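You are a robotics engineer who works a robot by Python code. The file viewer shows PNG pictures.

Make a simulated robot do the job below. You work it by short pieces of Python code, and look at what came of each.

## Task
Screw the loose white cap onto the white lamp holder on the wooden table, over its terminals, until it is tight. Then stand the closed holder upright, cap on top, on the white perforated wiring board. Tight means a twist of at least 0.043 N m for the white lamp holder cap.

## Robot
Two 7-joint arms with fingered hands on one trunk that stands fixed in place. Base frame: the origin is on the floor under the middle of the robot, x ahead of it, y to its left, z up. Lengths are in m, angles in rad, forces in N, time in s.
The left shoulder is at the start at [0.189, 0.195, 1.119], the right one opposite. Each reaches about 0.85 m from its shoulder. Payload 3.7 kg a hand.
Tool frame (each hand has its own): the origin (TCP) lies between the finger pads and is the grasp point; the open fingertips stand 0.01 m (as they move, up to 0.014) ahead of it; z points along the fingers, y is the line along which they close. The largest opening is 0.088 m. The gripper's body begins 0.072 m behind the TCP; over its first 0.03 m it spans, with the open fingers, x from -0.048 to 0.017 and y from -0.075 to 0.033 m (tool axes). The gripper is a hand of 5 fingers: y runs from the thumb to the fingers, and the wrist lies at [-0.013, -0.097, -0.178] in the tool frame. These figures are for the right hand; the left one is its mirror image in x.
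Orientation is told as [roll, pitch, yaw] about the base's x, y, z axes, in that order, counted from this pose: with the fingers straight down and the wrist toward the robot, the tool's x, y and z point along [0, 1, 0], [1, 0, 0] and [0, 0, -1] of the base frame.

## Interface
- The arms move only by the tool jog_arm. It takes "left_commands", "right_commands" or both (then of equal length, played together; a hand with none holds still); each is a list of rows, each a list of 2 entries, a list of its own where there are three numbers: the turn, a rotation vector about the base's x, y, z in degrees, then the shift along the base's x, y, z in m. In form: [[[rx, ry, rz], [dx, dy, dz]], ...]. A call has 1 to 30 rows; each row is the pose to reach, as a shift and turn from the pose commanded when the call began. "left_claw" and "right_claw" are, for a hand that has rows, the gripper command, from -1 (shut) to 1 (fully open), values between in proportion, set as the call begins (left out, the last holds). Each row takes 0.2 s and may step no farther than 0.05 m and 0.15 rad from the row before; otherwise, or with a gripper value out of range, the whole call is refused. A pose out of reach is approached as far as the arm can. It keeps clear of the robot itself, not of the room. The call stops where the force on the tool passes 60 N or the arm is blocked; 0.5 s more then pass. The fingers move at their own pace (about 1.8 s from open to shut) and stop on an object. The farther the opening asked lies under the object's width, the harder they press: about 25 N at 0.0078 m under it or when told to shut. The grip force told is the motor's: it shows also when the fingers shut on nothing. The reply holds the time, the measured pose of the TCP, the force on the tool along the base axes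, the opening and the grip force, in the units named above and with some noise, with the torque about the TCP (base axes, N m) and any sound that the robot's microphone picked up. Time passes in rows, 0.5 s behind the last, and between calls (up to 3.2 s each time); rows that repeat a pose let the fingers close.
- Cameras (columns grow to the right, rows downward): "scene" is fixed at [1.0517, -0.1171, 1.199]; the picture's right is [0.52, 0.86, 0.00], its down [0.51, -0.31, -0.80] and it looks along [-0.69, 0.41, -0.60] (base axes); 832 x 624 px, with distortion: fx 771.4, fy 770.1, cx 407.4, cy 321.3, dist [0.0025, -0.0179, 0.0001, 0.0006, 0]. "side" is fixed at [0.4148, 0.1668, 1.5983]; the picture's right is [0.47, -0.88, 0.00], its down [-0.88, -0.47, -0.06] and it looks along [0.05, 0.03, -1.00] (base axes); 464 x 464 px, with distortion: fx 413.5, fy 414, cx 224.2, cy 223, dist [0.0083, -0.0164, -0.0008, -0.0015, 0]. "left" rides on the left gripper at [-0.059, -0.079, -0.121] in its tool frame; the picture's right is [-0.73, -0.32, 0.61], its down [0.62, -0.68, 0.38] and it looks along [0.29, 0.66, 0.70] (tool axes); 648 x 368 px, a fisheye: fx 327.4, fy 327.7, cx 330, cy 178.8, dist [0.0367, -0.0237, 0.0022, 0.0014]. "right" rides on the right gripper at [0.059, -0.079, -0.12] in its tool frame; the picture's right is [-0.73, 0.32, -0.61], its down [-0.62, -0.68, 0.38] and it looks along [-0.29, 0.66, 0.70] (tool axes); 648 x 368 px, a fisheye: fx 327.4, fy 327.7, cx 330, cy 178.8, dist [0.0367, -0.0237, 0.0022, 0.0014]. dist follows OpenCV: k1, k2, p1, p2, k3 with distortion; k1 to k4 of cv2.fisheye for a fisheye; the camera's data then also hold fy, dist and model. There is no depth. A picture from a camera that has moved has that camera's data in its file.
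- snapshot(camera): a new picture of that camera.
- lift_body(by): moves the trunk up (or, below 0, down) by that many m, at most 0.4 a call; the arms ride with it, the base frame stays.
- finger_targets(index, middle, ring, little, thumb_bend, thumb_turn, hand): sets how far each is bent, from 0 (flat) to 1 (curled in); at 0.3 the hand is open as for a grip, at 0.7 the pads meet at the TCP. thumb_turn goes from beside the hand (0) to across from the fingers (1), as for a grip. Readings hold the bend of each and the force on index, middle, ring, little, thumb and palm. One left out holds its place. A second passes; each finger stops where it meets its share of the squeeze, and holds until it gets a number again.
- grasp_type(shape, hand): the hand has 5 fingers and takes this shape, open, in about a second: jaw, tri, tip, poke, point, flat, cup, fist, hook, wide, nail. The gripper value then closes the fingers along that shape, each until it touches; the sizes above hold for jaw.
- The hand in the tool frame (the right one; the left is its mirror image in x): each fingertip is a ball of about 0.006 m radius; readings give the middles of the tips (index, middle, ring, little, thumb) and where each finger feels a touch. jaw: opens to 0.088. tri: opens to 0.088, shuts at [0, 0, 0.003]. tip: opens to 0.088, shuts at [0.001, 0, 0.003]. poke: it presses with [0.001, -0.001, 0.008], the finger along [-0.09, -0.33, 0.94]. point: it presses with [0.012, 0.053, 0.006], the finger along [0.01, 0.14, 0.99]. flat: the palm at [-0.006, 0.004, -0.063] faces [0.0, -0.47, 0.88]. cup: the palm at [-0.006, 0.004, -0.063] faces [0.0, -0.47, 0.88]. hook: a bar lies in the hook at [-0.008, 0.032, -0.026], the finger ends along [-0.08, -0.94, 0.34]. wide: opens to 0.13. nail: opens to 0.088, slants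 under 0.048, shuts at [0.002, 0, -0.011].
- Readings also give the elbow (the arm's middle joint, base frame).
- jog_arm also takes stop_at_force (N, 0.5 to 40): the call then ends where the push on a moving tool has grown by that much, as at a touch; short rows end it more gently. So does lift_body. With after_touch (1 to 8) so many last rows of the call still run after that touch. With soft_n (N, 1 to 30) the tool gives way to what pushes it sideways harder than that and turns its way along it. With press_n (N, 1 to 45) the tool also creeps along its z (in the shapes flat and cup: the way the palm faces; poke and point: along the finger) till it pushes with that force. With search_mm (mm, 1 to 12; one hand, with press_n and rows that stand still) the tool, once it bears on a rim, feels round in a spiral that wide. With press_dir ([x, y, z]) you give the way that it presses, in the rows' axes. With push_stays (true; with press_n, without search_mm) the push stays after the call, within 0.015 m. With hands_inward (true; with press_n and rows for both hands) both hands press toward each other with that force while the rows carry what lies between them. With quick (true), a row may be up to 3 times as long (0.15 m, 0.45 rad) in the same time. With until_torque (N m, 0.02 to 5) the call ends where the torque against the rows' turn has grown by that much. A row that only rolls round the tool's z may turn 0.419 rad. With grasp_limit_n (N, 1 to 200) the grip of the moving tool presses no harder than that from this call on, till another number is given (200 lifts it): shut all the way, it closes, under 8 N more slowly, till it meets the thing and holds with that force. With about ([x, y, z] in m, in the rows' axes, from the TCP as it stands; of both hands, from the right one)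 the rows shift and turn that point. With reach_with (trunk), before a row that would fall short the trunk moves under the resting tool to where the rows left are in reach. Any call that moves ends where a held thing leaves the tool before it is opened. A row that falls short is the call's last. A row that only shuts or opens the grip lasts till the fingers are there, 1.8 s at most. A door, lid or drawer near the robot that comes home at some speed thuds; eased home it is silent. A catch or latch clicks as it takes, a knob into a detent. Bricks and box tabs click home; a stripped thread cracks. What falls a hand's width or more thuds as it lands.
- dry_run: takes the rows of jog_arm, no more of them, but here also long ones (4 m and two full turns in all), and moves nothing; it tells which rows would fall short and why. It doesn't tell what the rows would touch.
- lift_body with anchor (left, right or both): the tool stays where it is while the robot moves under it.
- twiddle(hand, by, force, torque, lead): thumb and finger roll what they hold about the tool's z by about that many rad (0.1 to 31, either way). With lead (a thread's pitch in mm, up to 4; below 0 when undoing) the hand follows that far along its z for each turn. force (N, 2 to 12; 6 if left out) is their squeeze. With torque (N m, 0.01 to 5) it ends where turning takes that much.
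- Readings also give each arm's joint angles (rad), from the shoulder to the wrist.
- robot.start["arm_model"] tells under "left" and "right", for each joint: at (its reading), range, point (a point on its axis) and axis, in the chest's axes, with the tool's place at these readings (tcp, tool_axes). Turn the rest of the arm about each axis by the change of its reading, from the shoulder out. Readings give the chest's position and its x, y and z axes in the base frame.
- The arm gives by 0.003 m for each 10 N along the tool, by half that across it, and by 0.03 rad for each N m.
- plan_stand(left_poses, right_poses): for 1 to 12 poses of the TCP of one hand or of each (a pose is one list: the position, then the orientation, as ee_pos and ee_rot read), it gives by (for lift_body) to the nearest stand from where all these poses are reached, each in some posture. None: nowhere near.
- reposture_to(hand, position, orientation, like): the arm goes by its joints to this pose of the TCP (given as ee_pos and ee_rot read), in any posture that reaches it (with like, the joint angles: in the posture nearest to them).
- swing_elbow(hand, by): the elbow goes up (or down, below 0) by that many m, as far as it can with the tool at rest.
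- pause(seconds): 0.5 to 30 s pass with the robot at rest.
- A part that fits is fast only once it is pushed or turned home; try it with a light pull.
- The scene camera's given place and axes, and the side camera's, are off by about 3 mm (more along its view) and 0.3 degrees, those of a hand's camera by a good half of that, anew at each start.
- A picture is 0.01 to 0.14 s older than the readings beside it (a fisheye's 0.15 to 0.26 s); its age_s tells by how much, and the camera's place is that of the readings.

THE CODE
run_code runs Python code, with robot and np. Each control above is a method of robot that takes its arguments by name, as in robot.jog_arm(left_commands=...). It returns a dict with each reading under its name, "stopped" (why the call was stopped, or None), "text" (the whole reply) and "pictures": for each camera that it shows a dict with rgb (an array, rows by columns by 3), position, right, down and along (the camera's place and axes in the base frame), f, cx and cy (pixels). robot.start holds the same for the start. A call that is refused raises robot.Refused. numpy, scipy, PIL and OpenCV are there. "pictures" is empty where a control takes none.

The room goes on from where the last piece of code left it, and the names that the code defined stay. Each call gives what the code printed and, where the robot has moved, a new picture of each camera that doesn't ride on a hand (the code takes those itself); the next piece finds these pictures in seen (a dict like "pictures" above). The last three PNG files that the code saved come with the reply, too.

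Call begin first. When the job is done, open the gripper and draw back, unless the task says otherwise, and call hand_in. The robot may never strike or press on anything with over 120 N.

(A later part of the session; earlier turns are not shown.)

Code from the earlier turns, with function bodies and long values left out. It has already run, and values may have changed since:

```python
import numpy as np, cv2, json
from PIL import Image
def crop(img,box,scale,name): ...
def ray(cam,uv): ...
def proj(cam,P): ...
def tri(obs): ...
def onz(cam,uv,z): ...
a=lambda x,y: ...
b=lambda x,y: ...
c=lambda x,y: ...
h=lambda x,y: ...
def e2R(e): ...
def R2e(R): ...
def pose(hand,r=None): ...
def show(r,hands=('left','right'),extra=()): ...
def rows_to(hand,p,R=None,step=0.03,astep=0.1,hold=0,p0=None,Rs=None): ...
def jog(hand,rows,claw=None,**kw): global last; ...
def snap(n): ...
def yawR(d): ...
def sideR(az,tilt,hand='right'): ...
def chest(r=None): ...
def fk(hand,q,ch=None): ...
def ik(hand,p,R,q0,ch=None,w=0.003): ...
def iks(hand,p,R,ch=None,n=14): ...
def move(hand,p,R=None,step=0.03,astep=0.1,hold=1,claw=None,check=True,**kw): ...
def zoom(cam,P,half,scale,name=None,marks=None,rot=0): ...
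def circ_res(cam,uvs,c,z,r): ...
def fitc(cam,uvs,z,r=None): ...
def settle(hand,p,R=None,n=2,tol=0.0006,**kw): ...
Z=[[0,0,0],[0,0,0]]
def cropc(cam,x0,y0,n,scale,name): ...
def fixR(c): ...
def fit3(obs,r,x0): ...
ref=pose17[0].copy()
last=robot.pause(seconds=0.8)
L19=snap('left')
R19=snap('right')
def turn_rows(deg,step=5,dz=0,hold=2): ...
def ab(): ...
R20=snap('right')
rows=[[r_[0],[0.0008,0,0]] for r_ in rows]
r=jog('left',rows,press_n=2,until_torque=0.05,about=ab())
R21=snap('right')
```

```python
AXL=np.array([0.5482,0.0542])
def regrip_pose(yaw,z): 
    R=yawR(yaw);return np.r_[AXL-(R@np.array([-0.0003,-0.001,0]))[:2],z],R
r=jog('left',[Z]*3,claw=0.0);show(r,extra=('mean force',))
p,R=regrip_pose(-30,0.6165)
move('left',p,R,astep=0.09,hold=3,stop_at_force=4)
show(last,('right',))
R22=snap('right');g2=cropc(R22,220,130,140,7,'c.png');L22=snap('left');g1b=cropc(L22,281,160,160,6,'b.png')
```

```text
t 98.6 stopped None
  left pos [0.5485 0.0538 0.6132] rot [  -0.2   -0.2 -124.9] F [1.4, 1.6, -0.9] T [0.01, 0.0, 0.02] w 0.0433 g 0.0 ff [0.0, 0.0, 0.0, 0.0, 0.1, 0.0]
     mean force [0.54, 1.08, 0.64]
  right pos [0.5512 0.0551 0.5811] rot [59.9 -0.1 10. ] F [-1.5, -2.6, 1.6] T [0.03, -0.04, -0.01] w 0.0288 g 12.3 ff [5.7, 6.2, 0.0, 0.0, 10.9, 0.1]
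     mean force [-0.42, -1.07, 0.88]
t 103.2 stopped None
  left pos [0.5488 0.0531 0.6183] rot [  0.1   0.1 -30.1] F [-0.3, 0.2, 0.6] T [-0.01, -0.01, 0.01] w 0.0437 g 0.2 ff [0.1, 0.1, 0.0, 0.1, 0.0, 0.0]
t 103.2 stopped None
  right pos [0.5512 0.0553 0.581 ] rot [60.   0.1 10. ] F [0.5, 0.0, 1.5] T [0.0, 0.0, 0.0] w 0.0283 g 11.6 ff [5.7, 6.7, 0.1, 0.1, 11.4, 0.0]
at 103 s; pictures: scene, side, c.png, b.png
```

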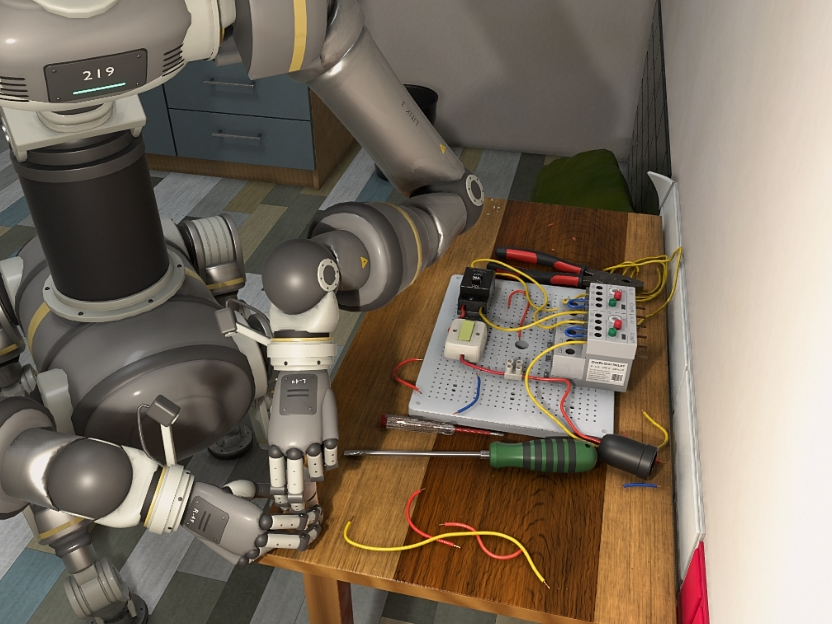

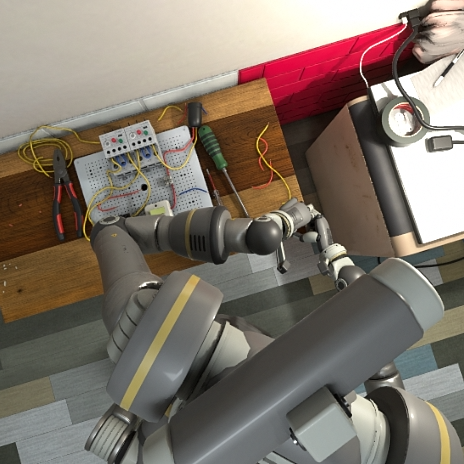

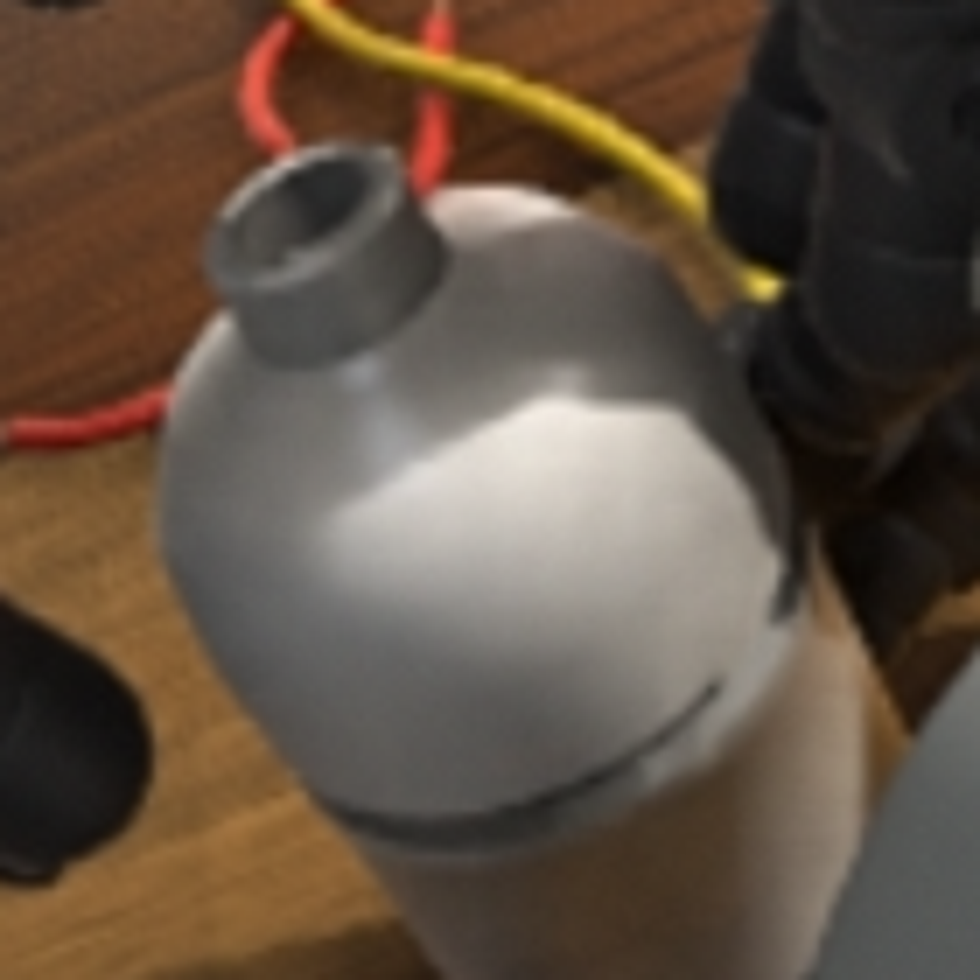

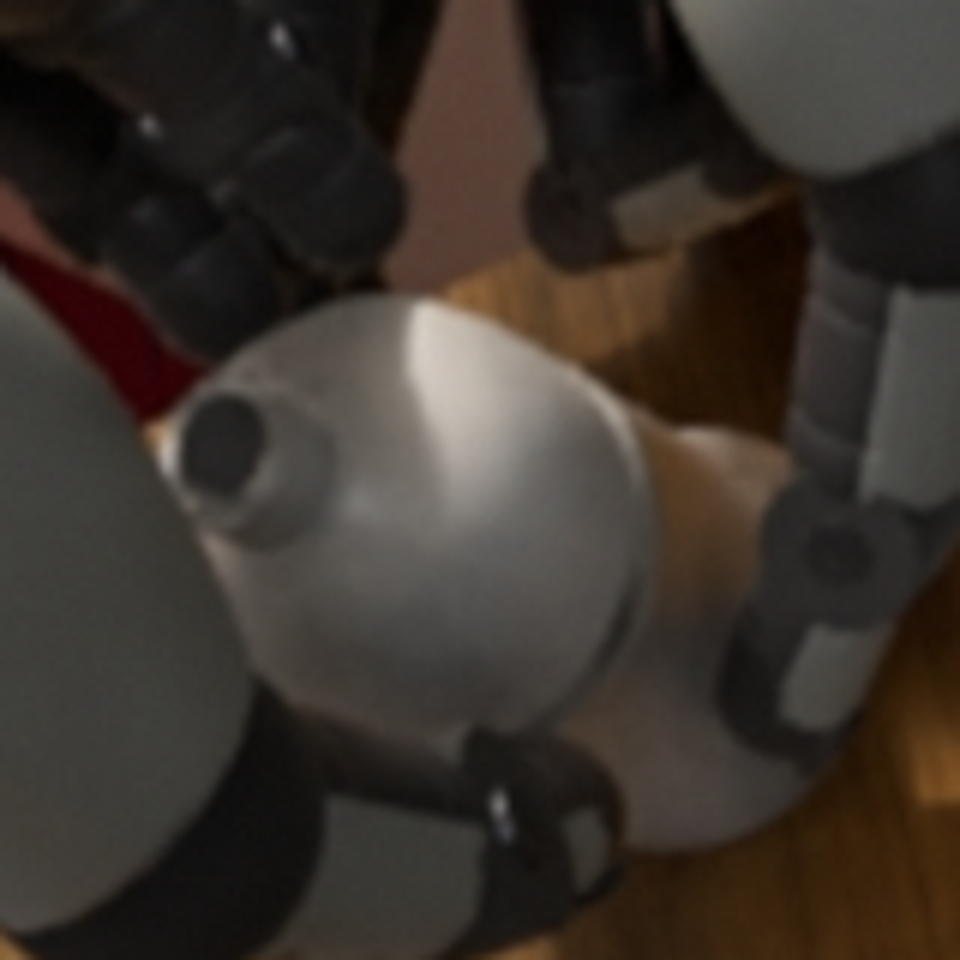

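```python
total=90.
log=[]
def stroke(deg=72,z=0.616,tq=0.05,grip=9,step=4,back=True,press=1.5):
    global total,last
    p,R=regrip_pose(-30,z)
    d=p-pose('left')[0]
    if np.linalg.norm(d)>0.001: jog('left',[[[0,0,0],[float(x) for x in d*0.8]]]*3)
    r=jog('left',[Z]*3,claw=-1,grasp_limit_n=grip);show(r,('left',))
    y0=np.degrees(r['left_ee_rot'][2])
    r=jog('left',turn_rows(-deg,step=step),press_n=press,until_torque=tq,about=ab());show(r,extra=('mean force',))
    y1=np.degrees(r['left_ee_rot'][2]);total+=y0-y1;print('   turned',round(y0-y1,1),'total',round(total))
    if r['stopped'] or not back: return r['stopped'] or 'end'
    release_back(z);return None
def release_back(z):
    jog('left',[Z]*2,claw=0.0)
    p,R=regrip_pose(-30,z)
    rows=rows_to('left',p,R,astep=0.1,hold=3);r=jog('left',rows,stop_at_force=5)
    if r['stopped']: print('BACK STOPPED',r['stopped'])
    log.append((total,snap('right')))
def strip(items,name='c.png'):
    ims=[]
    for t,c in items:
        im=np.array(Image.fromarray(c['rgb']).crop((235,140,355,270)).resize((480,520),Image.BICUBIC))
        cv2.putText(im,str(round(t)),(5,510),cv2.FONT_HERSHEY_SIMPLEX,1,(0,255,0),2);ims.append(im)
    Image.fromarray(np.hstack(ims)).save(name)
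log.append((total,R22))
for i in range(3):
    if stroke(): break
strip(log[-4:])
```

```text
t 105.9 stopped None
  left pos [0.5485 0.0532 0.6158] rot [  0.1   0.1 -30.1] F [-0.4, -0.1, -1.1] T [0.0, 0.01, -0.01] w 0.0273 g 9.2 ff [4.1, 4.2, 0.1, 0.0, 7.8, 0.0]
t 110.1 stopped None
  left pos [0.5481 0.0543 0.616 ] rot [   0.3    0.1 -102. ] F [-0.3, 2.5, 2.9] T [0.03, -0.02, 0.04] w 0.027 g 9.3 ff [3.7, 3.7, 0.0, 0.1, 9.6, 0.0]
     mean force [-0.27, 2.35, 1.24]
  right pos [0.5509 0.0565 0.58  ] rot [60.   0.1 10. ] F [0.8, -2.1, 1.5] T [-0.03, 0.02, -0.01] w 0.029 g 11.6 ff [5.6, 6.4, 0.1, 0.0, 10.8, 0.1]
     mean force [0.69, -1.86, 0.33]
   turned 71.9 total 162
t 117.8 stopped None
  left pos [0.5496 0.054  0.617 ] rot [ -0.1  -0.1 -30.2] F [0.5, -0.9, 0.5] T [-0.02, -0.01, -0.02] w 0.0268 g 8.9 ff [4.2, 4.6, 0.0, 0.1, 8.1, 0.1]
t 122.0 stopped None
  left pos [0.5483 0.0521 0.6163] rot [  -0.1   -0.1 -102.3] F [-1.1, 2.8, 2.7] T [0.04, 0.03, 0.01] w 0.0269 g 9.1 ff [4.1, 3.9, 0.0, 0.0, 10.0, 0.0]
     mean force [-0.35, 2.2, 1.7]
  right pos [0.5523 0.0539 0.5796] rot [60.   0.1 10. ] F [-1.1, -1.2, 1.5] T [-0.01, 0.04, 0.02] w 0.029 g 11.6 ff [5.6, 6.3, 0.0, 0.1, 11.0, 0.0]
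     mean force [0.52, -1.25, 1.09]
   turned 72.1 total 234
t 129.9 stopped None
  left pos [0.5494 0.0538 0.6153] rot [  0.1   0.  -29.9] F [-0.2, 0.8, 0.4] T [0.0, 0.0, 0.01] w 0.0283 g 9.4 ff [4.2, 4.1, 0.0, 0.0, 7.9, 0.1]
t 134.1 stopped None
  left pos [0.5484 0.0531 0.6155] rot [   0.1    0.1 -102. ] F [-1.0, 1.5, 2.5] T [0.04, 0.0, 0.0] w 0.0281 g 8.9 ff [3.7, 3.7, 0.0, 0.0, 8.9, 0.0]
     mean force [-0.31, 0.89, 0.91]
  right pos [0.5502 0.0547 0.5811] rot [60.   0.1 10. ] F [1.1, -1.8, 0.8] T [-0.05, -0.01, -0.03] w 0.0292 g 12.4 ff [5.6, 6.6, 0.0, 0.0, 10.8, 0.1]
     mean force [-0.18, -0.89, 1.48]
   turned 72.1 total 306
at 139 s; pictures: scene, side, c.png
```

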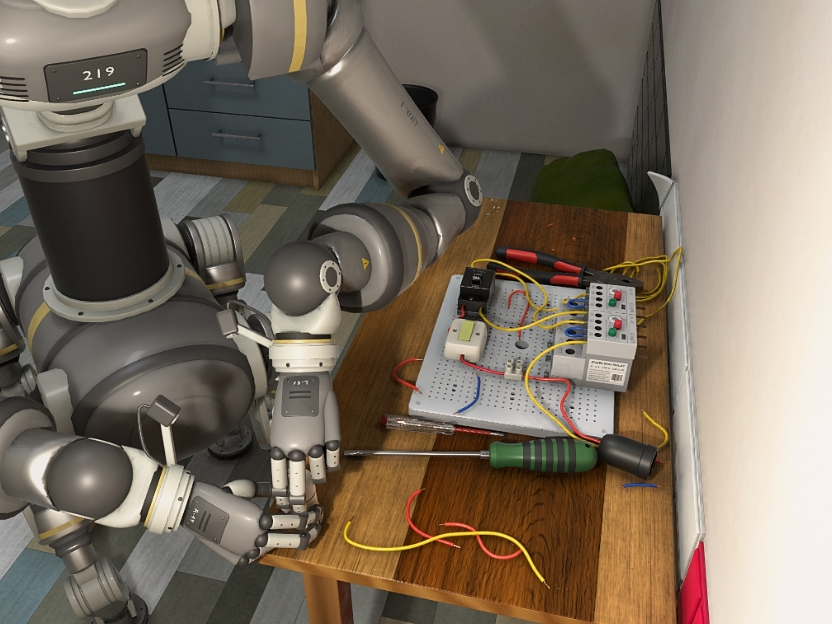

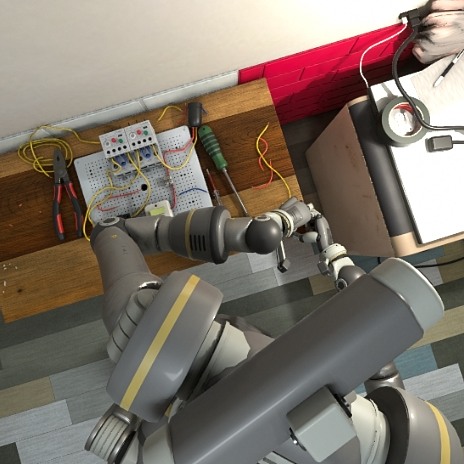

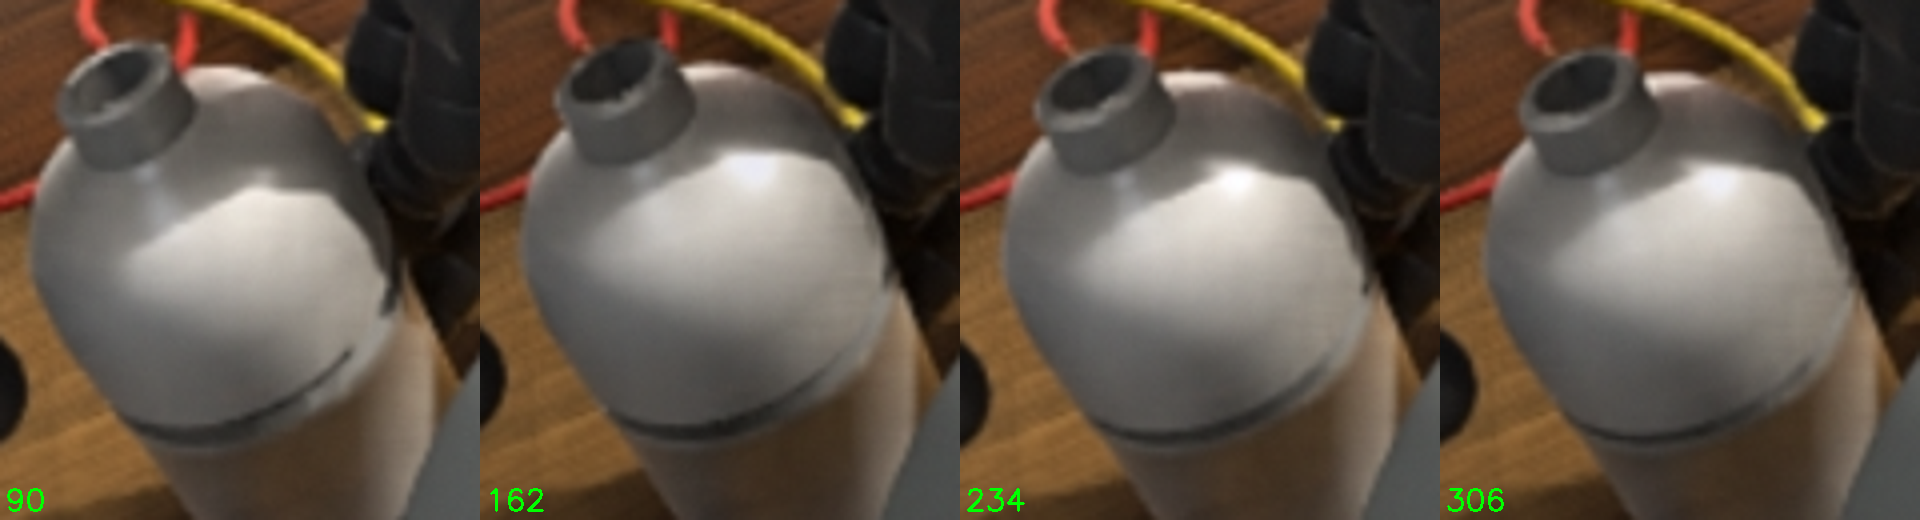

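```python
for i in range(3):
    st=stroke(z=0.615)
    if st: break
strip(log[-4:])
```

```text
t 141.8 stopped None
  left pos [0.5497 0.0543 0.6134] rot [ -0.3   0.  -29.8] F [0.4, -0.1, 0.8] T [0.0, -0.02, 0.02] w 0.0285 g 8.9 ff [3.6, 4.4, 0.0, 0.0, 7.6, 0.0]
t 146.0 stopped None
  left pos [0.5472 0.0526 0.6123] rot [   0.1    0.3 -102. ] F [0.6, 1.4, 2.2] T [0.04, 0.01, 0.01] w 0.0285 g 9.2 ff [3.5, 4.1, 0.0, 0.0, 9.2, 0.0]
     mean force [0.26, 1.98, 1.43]
  right pos [0.5512 0.0542 0.5823] rot [60.   0.1 10. ] F [0.6, -1.0, 0.1] T [-0.01, -0.03, -0.01] w 0.029 g 12.0 ff [5.3, 6.7, 0.0, 0.0, 10.8, 0.0]
     mean force [0.48, -1.67, 0.43]
   turned 72.2 total 378
t 153.9 stopped None
  left pos [0.5497 0.0541 0.615 ] rot [ -0.1  -0.4 -30.1] F [0.2, 0.2, -0.3] T [0.01, 0.01, 0.02] w 0.028 g 7.5 ff [2.8, 3.7, 0.0, 0.0, 5.8, 0.0]
t 158.1 stopped None
  left pos [0.5471 0.0538 0.6144] rot [  -0.2   -0.3 -102.2] F [1.9, 1.9, 1.9] T [0.02, 0.0, 0.0] w 0.0257 g 9.0 ff [2.7, 3.8, 0.0, 0.1, 8.7, 0.0]
     mean force [0.97, 1.0, 1.44]
  right pos [0.5502 0.0557 0.5797] rot [59.8 -0.1 10. ] F [-0.8, -0.8, 1.7] T [-0.02, -0.01, 0.0] w 0.0286 g 11.9 ff [5.2, 6.3, 0.0, 0.0, 11.3, 0.0]
     mean force [-0.55, -0.65, 1.01]
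   turned 72.1 total 450
t 165.8 stopped None
  left pos [0.5493 0.0543 0.6144] rot [ -0.1   0.2 -30.1] F [0.7, -0.4, 0.6] T [-0.01, -0.04, 0.02] w 0.0284 g 9.5 ff [4.3, 3.8, 0.0, 0.0, 7.5, 0.0]
t 170.0 stopped None
  left pos [0.5484 0.0534 0.6137] rot [   0.2    0.2 -102. ] F [1.7, 0.4, 0.3] T [-0.02, 0.01, 0.02] w 0.0281 g 9.2 ff [4.1, 4.3, 0.0, 0.1, 9.0, 0.0]
     mean force [1.48, 0.58, 1.4]
  right pos [0.5501 0.0559 0.5796] rot [59.8  0.1  9.9] F [-2.6, -0.3, 0.4] T [-0.01, 0.0, -0.01] w 0.0285 g 12.4 ff [5.0, 6.1, 0.0, 0.0, 11.4, 0.0]
     mean force [-1.2, -0.3, 1.5]
   turned 72.0 total 522
at 175 s; pictures: scene, side, c.png
```

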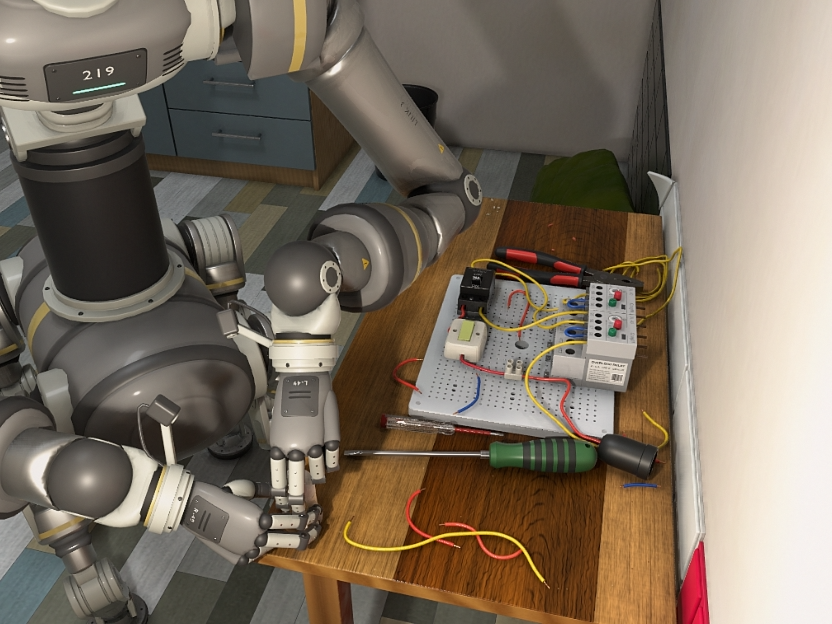

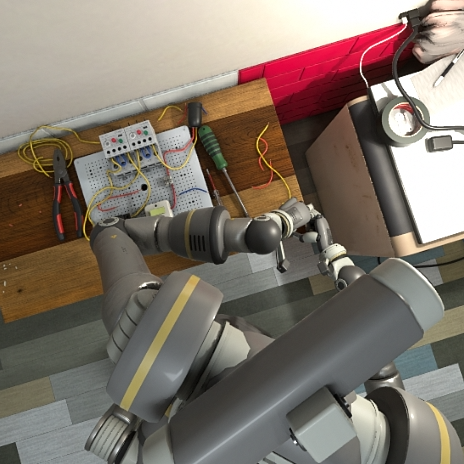

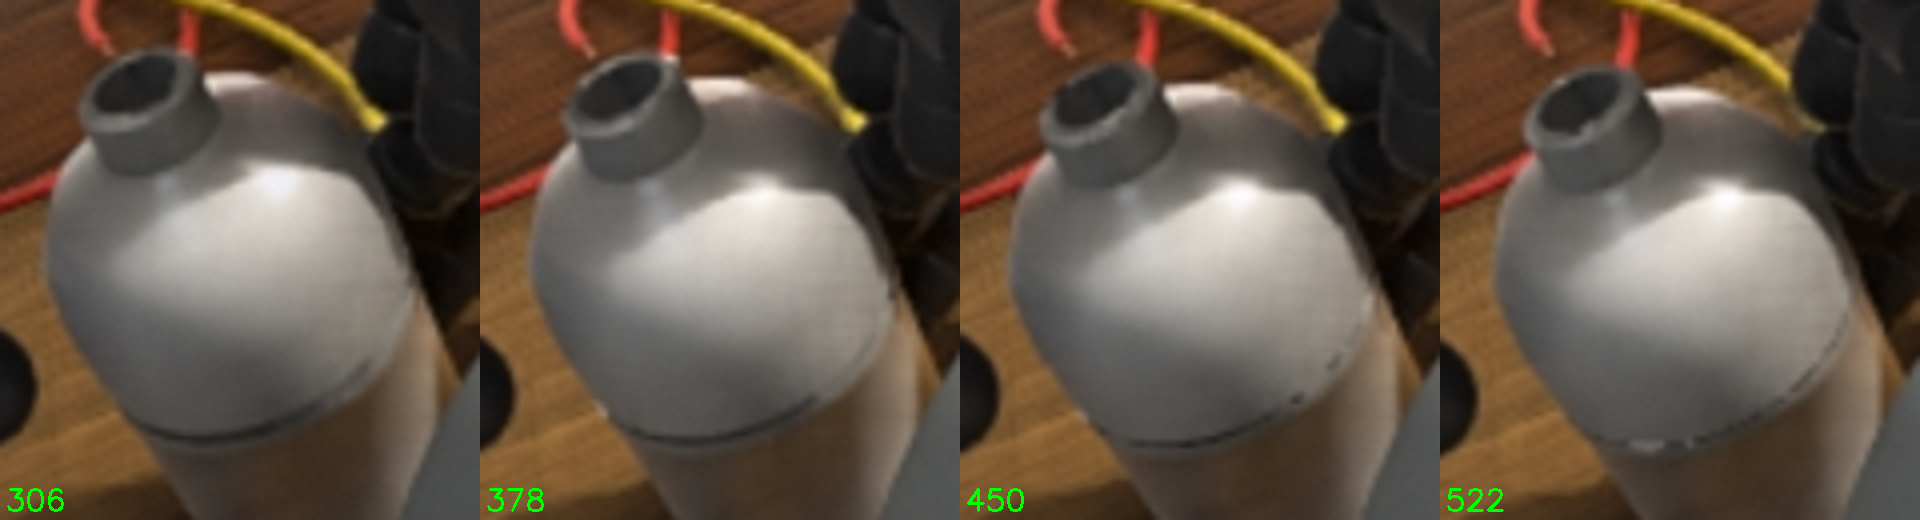

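```python
r1=robot.snapshot(camera='side');print([k for k in r1.keys()][:12])
def tq(n=20):
    global last
    A=[]
    for i in range(n):
        last=robot.pause(seconds=0.5)
        A.append(last['left_ft_torque']+last['right_ft_torque']+last['left_mean force']+last['right_mean force'])
    A=np.array(A);m=A.mean(0)
    print('  Tl',m[:3].round(3),'Tr',m[3:6].round(3),'se',(A[:,2].std()/np.sqrt(n)).round(4),'Fl',m[6:9].round(2),'Fr',m[9:].round(2));return m
base=tq(24)
st=stroke(z=0.6145,step=2.6)
strip(log[-4:])
```

```text
['stopped', 'text', 'taken', 'pictures']
  Tl [-0.002 -0.01  -0.005] Tr [-0.033  0.002 -0.001] se 0.0047 Fl [-0.05  0.03 -0.04] Fr [-0.15 -0.08  1.42]
t 190.3 stopped None
  left pos [0.5509 0.0541 0.6148] rot [ -0.2   0.1 -30. ] F [-0.4, 0.1, 0.0] T [0.03, -0.02, -0.04] w 0.0262 g 9.0 ff [4.0, 4.9, 0.0, 0.0, 8.5, 0.0]
t 192.8 stopped stopped in row 6 (left hand): the torque grew by the amount asked; the commanded pose is now the measured one
  left pos [0.5493 0.053  0.6146] rot [  0.2  -0.2 -42.4] F [-0.3, 0.1, 1.2] T [0.0, -0.03, 0.07] w 0.0254 g 9.2 ff [3.2, 5.4, 0.1, 0.1, 8.9, 0.1]
     mean force None
  right pos [0.5504 0.056  0.5797] rot [59.8  0.1  9.9] F [-0.4, -0.1, 1.4] T [-0.04, 0.01, -0.07] w 0.028 g 12.0 ff [4.6, 7.4, 0.0, 0.1, 11.1, 0.0]
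     mean force None
   turned 12.4 total 535
at 193 s; pictures: scene, side, c.png
```

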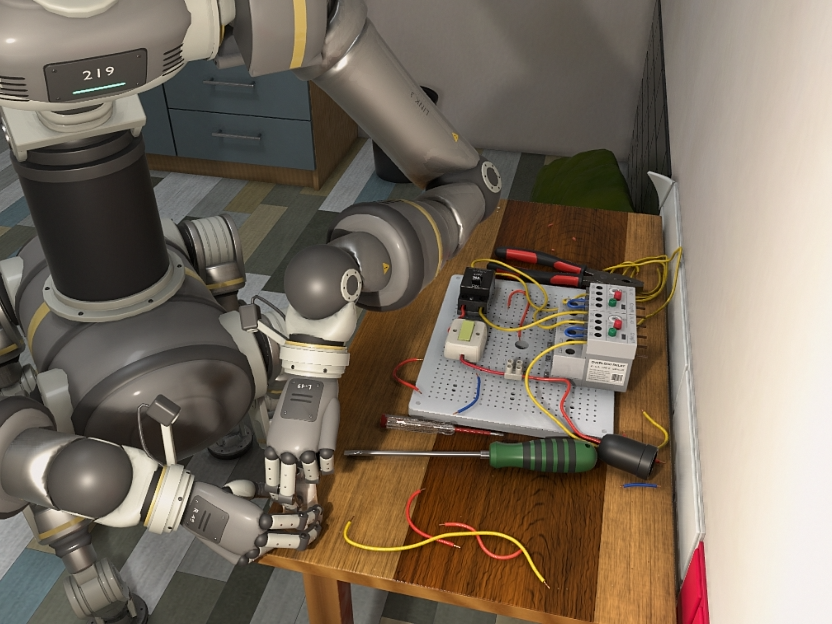

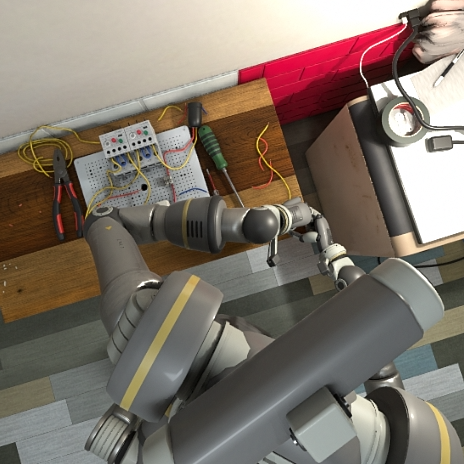

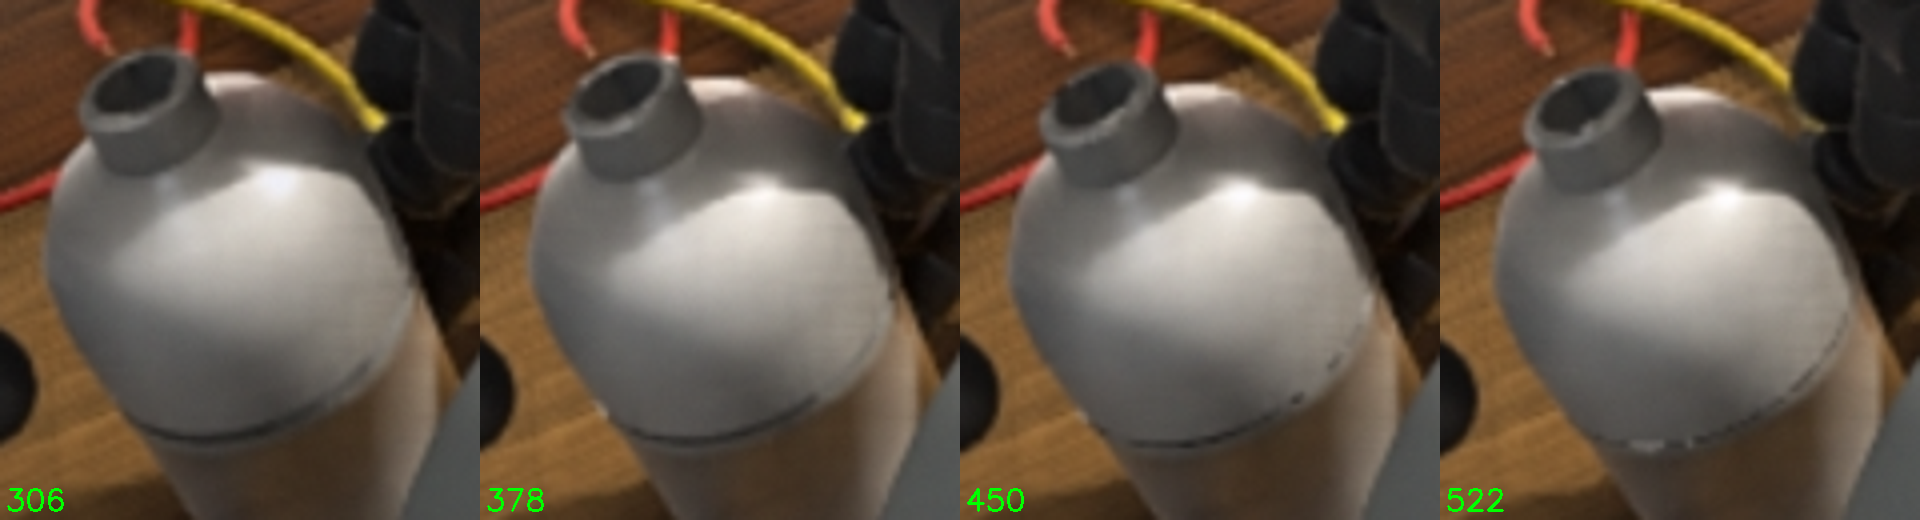

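```python
m=tq(24);show(last,extra=('touch',))
R23=snap('right');g2=cropc(R23,220,130,140,7,'c.png')
```

```text
Tl [ 0.   -0.    0.05] Tr [-0.034  0.008 -0.037] se 0.0049 Fl [-0.03 -0.07  0.85] Fr [ 0.21 -0.01  0.8 ]
t 205.0 stopped None
  left pos [0.5493 0.0528 0.6147] rot [  0.1  -0.4 -42.4] F [-1.2, -1.1, 1.2] T [0.0, -0.01, -0.01] w 0.0255 g 8.9 ff [3.3, 5.2, 0.0, 0.0, 8.9, 0.0]
     touch [[-0.0062, 0.0141, 0.0025], [0.0058, 0.0148, 0.0045], None, None, [-0.0001, -0.0183, 0.0026]]
  right pos [0.5505 0.0561 0.5795] rot [59.8  0.1  9.9] F [0.4, -0.4, 0.3] T [-0.05, 0.03, -0.01] w 0.0284 g 12.0 ff [6.3, 6.7, 0.0, 0.1, 10.9, 0.0]
     touch [[0.006, 0.0141, 0.0013], [-0.0072, 0.0161, 0.0048], None, None, [-0.0012, -0.0201, 0.0015]]
at 205 s; pictures: scene, side, c.png
```

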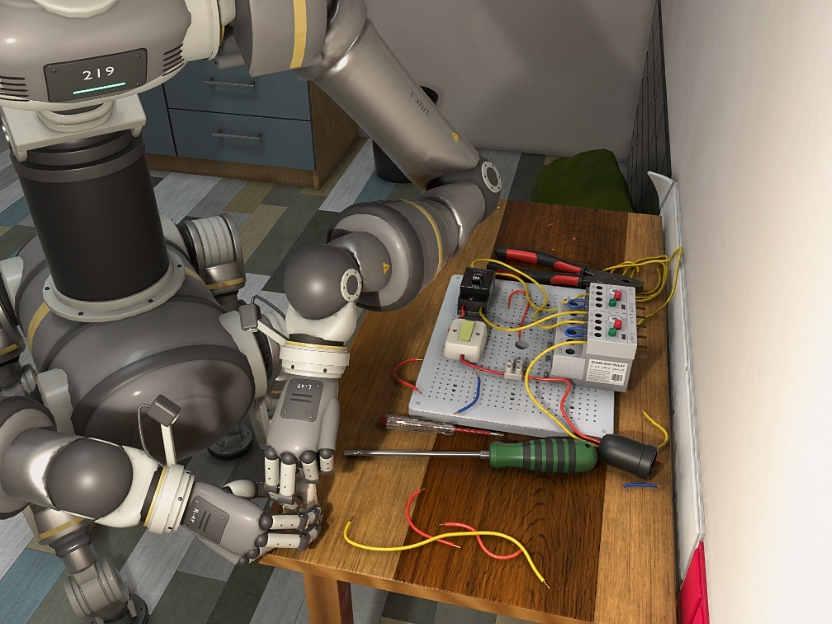

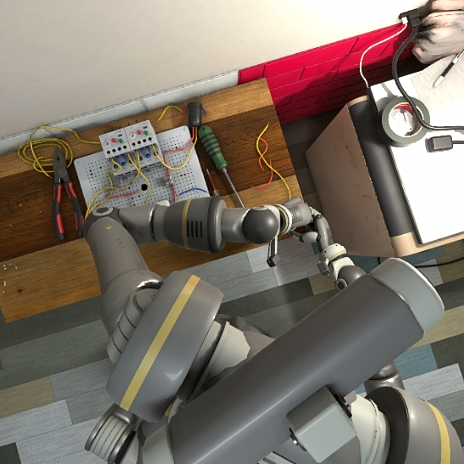

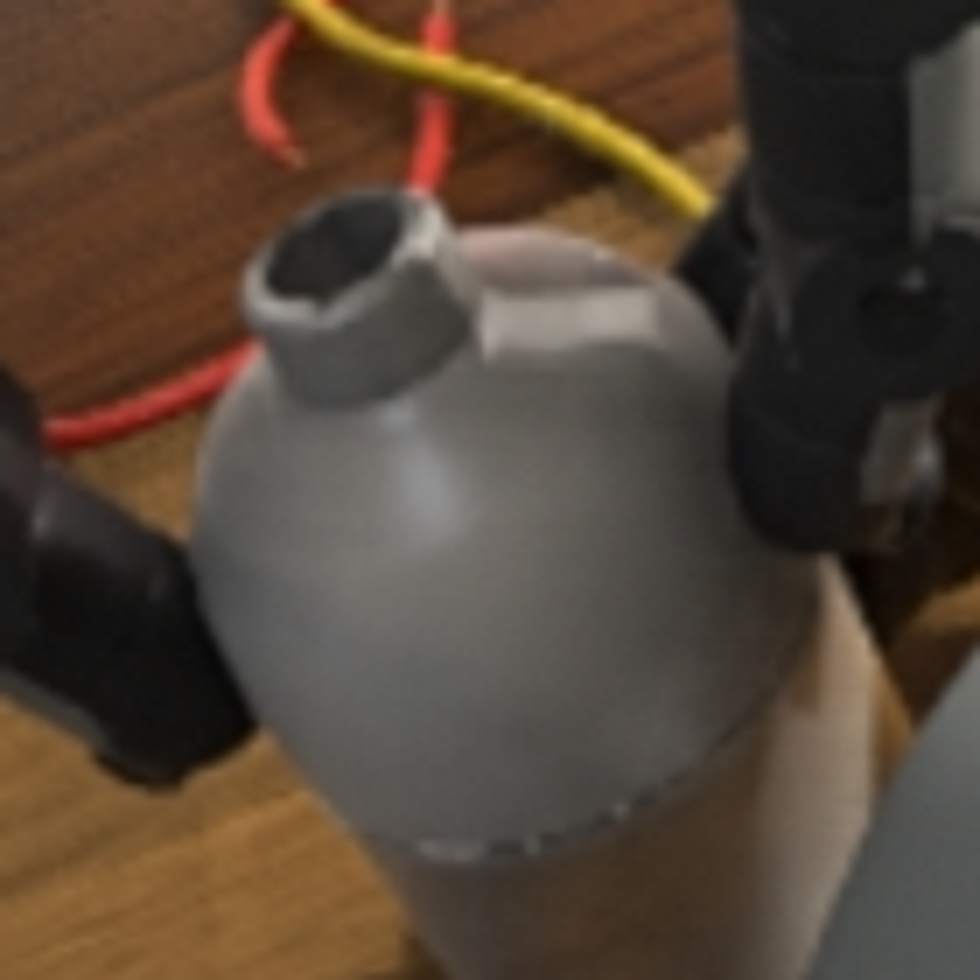

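```python
for i in range(3):
    r=jog('left',turn_rows(-2.2,step=0.8,hold=1),until_torque=0.04,about=ab());show(r)
    print([l for l in r['text'].split('\n') if 'sound' in l or 'hear' in l or 'crack' in l])
    m=tq(14)
    if m[2]>0.068: break
```

```text
t 205.9 stopped None
  left pos [0.5493 0.0529 0.6149] rot [  0.2  -0.2 -44.4] F [0.1, -0.9, -0.5] T [-0.01, -0.01, 0.04] w 0.0256 g 9.1 ff [3.2, 5.0, 0.0, 0.0, 8.6, 0.1]
  right pos [0.5505 0.0561 0.5795] rot [59.8  0.1 10. ] F [0.4, 0.5, 0.6] T [-0.07, -0.02, -0.09] w 0.0284 g 12.1 ff [6.2, 6.7, 0.0, 0.0, 11.3, 0.1]
[]
  Tl [0.017 0.006 0.054] Tr [-0.037  0.02  -0.059] se 0.005 Fl [-0.74 -0.45  0.23] Fr [0.79 0.24 0.27]
t 213.9 stopped None
  left pos [0.5488 0.0526 0.6145] rot [  0.1  -0.2 -46.6] F [-0.9, -0.3, 2.5] T [0.03, 0.02, 0.07] w 0.0262 g 8.6 ff [4.4, 4.9, 0.0, 0.0, 9.8, 0.1]
  right pos [0.5505 0.0561 0.5793] rot [59.8  0.1  9.9] F [0.1, -0.6, -0.2] T [-0.03, 0.0, -0.03] w 0.0278 g 12.0 ff [5.7, 7.0, 0.0, 0.1, 10.9, 0.0]
[]
  Tl [ 0.002 -0.002  0.05 ] Tr [-0.049  0.013 -0.056] se 0.0052 Fl [-0.99 -0.05  2.68] Fr [ 0.91  0.28 -0.21]
t 222.1 stopped None
  left pos [0.5494 0.0527 0.6145] rot [  0.3  -0.2 -48.8] F [-1.4, -0.1, 3.4] T [-0.02, 0.01, 0.05] w 0.0259 g 8.8 ff [3.3, 4.5, 0.0, 0.0, 9.7, 0.1]
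  right pos [0.5506 0.056  0.5793] rot [59.8  0.1  9.9] F [1.9, 0.8, 0.2] T [-0.03, 0.02, -0.05] w 0.028 g 11.6 ff [5.9, 7.1, 0.1, 0.0, 10.9, 0.0]
[]
  Tl [0.012 0.011 0.063] Tr [-0.042  0.003 -0.071] se 0.0059 Fl [-1.04  0.33  2.9 ] Fr [0.88 0.34 0.5 ]
at 229 s; pictures: scene, side
```

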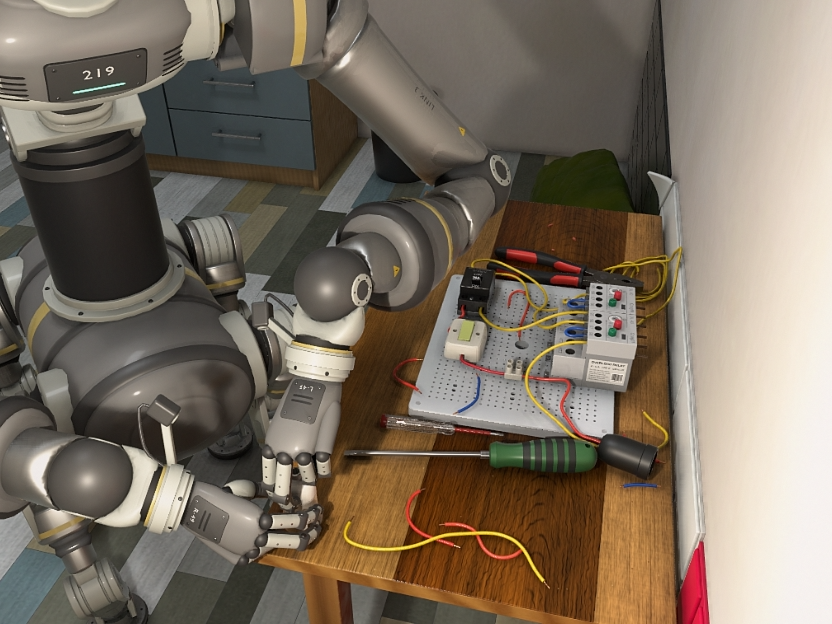

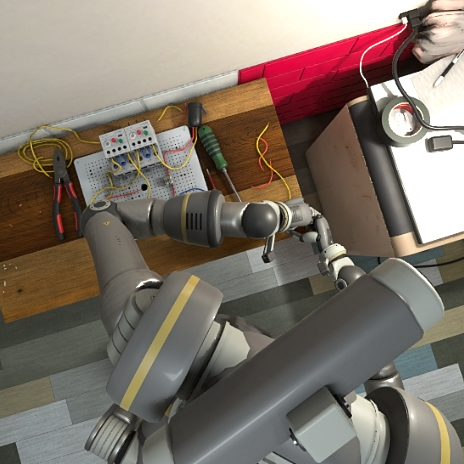

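```python
for i in range(3):
    r=jog('left',turn_rows(-2.5,step=0.9,hold=1),until_torque=0.04,about=ab());show(r)
    print([k for k in r.keys() if not k.startswith(('left','right'))])
    m=tq(14)
    if (m[2]-m[5])/2>0.076: break
R24=snap('right');g2=cropc(R24,220,130,140,7,'c.png')
```

```text
t 230.9 stopped None
  left pos [0.5496 0.0525 0.6149] rot [  0.3  -0.4 -51.2] F [-0.8, 0.7, 1.1] T [0.01, 0.01, 0.11] w 0.0254 g 8.7 ff [4.1, 4.4, 0.0, 0.0, 9.7, 0.0]
  right pos [0.5506 0.0559 0.5797] rot [59.9  0.   9.8] F [1.4, -0.2, 0.8] T [-0.01, 0.01, -0.05] w 0.0277 g 12.1 ff [4.9, 7.8, 0.0, 0.0, 11.1, 0.0]
['stopped', 'text', 't', 'trunk travel left (down, up)', 'chest position', 'chest axes', 'pictures']
  Tl [0.004 0.009 0.073] Tr [-0.032  0.019 -0.061] se 0.007 Fl [-1.16 -0.12  0.3 ] Fr [1.38 0.29 1.3 ]
t 239.0 stopped None
  left pos [0.55   0.0544 0.6152] rot [  0.1  -0.3 -53.9] F [-1.5, -0.5, 1.9] T [0.02, -0.04, 0.08] w 0.0255 g 9.1 ff [3.4, 4.1, 0.0, 0.1, 8.9, 0.0]
  right pos [0.5506 0.0561 0.5796] rot [59.9  0.1  9.8] F [1.1, 0.4, 0.4] T [-0.05, 0.07, -0.09] w 0.0296 g 12.1 ff [5.8, 7.9, 0.0, 0.0, 11.7, 0.0]
['stopped', 'text', 't', 'trunk travel left (down, up)', 'chest position', 'chest axes', 'pictures']
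  Tl [-0.011 -0.     0.064] Tr [-0.03   0.026 -0.069] se 0.0095 Fl [-0.92 -0.43  1.26] Fr [0.72 0.34 0.23]
t 247.6 stopped stopped in row 4 (left hand): the torque grew by the amount asked; the commanded pose is now the measured one
  left pos [0.5485 0.0527 0.6143] rot [  0.3  -0.2 -56.4] F [-0.3, -0.5, 0.9] T [0.01, -0.03, 0.07] w 0.0264 g 9.3 ff [4.0, 4.8, 0.0, 0.0, 8.6, 0.0]
  right pos [0.5505 0.0561 0.5794] rot [59.9  0.1  9.9] F [0.5, 0.3, -0.2] T [-0.02, -0.01, -0.05] w 0.0289 g 11.7 ff [6.0, 6.6, 0.0, 0.0, 11.0, 0.0]
['stopped', 'text', 't', 'trunk travel left (down, up)', 'chest position', 'chest axes', 'stopped in row 4 (left hand)', 'pictures']
  Tl [0.017 0.01  0.049] Tr [-0.049  0.006 -0.069] se 0.0054 Fl [-0.34 -0.06  0.34] Fr [0.34 0.24 0.49]
at 255 s; pictures: scene, side, c.png
```

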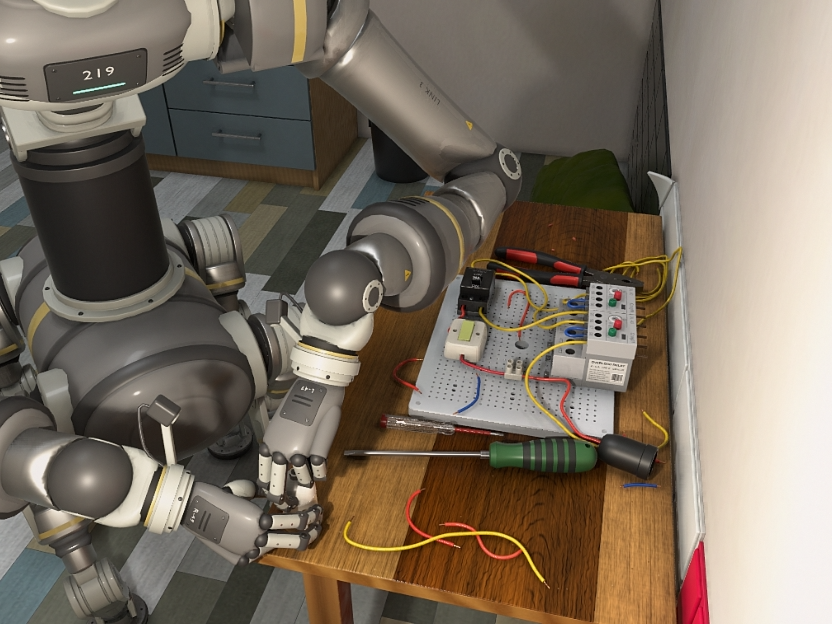

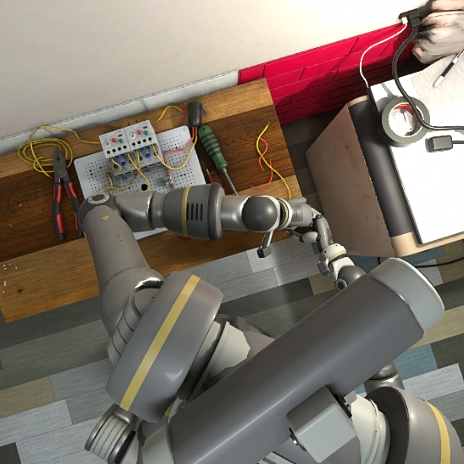

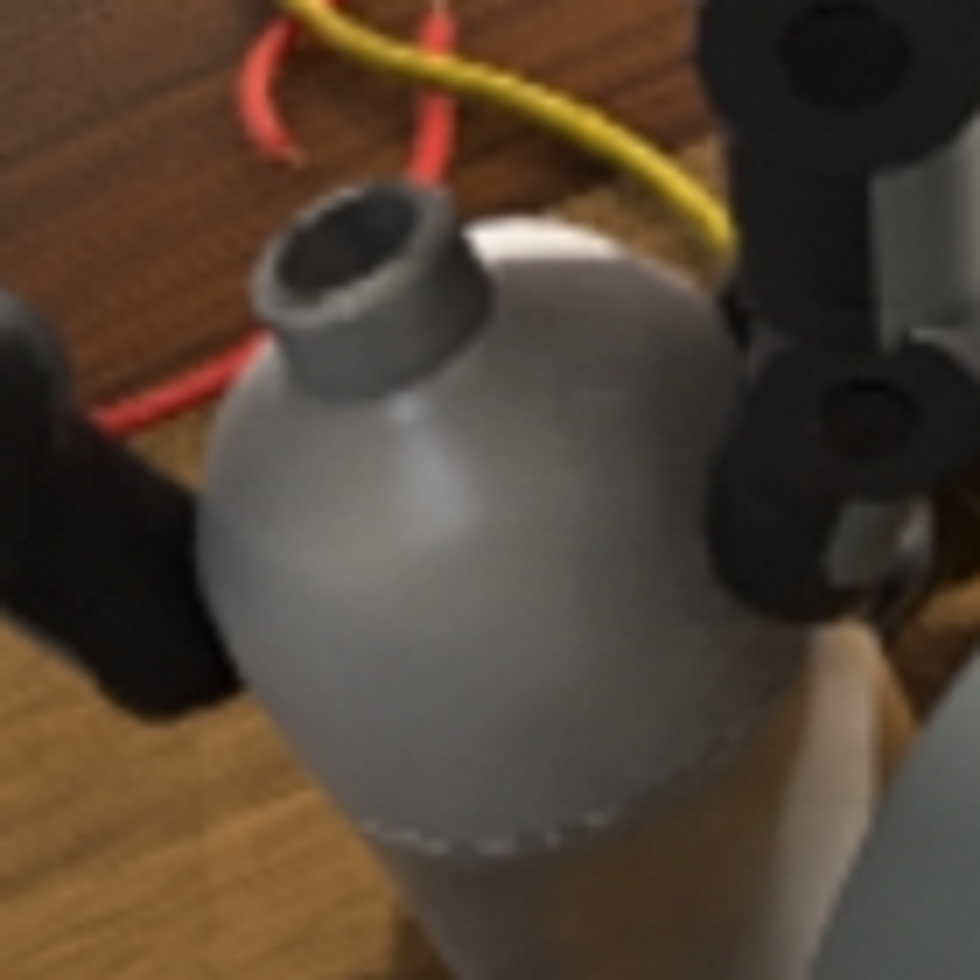

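```python
release_back(0.6150);show(last)
m0=tq(12)
r=jog('right',[Z]*2,claw=-1,grasp_limit_n=16)
r=jog('left',[Z]*3,claw=-1,grasp_limit_n=13);show(r,extra=('touch',))
y0=r['left_ee_rot'][2]
r=jog('left',turn_rows(-15,step=0.8,hold=1),until_torque=0.07,about=ab());show(r)
print('turned',np.degrees(y0-r['left_ee_rot'][2]))
m=tq(24)
R25=snap('right');g2=cropc(R25,220,130,140,7,'c.png')
```

```text
t 258.4 stopped None
  left pos [0.5501 0.0529 0.6144] rot [ -0.1  -0.2 -29.9] F [-0.8, 0.0, 0.2] T [-0.01, -0.03, -0.05] w 0.0441 g 0.0 ff [0.0, 0.0, 0.1, 0.0, 0.1, 0.0]
  right pos [0.5515 0.0559 0.5804] rot [59.9  0.1 10.2] F [0.8, -1.4, 0.5] T [-0.04, 0.05, 0.03] w 0.0293 g 11.8 ff [5.2, 7.1, 0.0, 0.1, 10.8, 0.0]
  Tl [-0.02  -0.039  0.005] Tr [-0.002  0.032 -0.002] se 0.0088 Fl [-0.43  0.27  1.35] Fr [ 0.42 -0.43  0.12]
t 267.0 stopped None
  left pos [0.5497 0.054  0.6142] rot [ -0.1  -0.1 -29.9] F [-0.8, 0.5, 1.2] T [0.03, 0.02, -0.02] w 0.0267 g 12.6 ff [6.8, 4.8, 0.0, 0.1, 12.6, 0.1]
     touch [[-0.0066, 0.0154, 0.0028], [0.006, 0.0149, 0.0032], None, None, [-0.0009, -0.0165, 0.0028]]
  right pos [0.5516 0.0558 0.5809] rot [59.9 -0.1 10.1] F [0.6, -0.9, 2.2] T [-0.02, -0.01, 0.0] w 0.0277 g 15.7 ff [6.5, 8.5, 0.0, 0.1, 14.0, 0.0]
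     touch [[0.0072, 0.0135, 0.0023], [-0.0079, 0.0169, 0.0039], None, None, [-0.0011, -0.0199, 0.0019]]
t 269.8 stopped stopped in row 8 (left hand): the torque grew by the amount asked; the commanded pose is now the measured one
  left pos [0.5502 0.0543 0.6143] rot [  0.1   0.  -35. ] F [0.4, 0.0, 0.0] T [0.0, 0.05, 0.08] w 0.0258 g 12.8 ff [6.8, 6.4, 0.0, 0.0, 12.0, 0.1]
  right pos [0.5516 0.0549 0.5813] rot [59.8  0.   9.9] F [0.1, -1.3, 1.3] T [-0.01, -0.01, -0.06] w 0.0273 g 15.7 ff [6.4, 9.1, 0.0, 0.0, 14.9, 0.0]
turned 5.099324376664325
  Tl [0.007 0.009 0.075] Tr [-0.036 -0.002 -0.074] se 0.0041 Fl [-0.15 -0.05 -0.03] Fr [0.01 0.16 0.92]
at 282 s; pictures: scene, side, c.png
```

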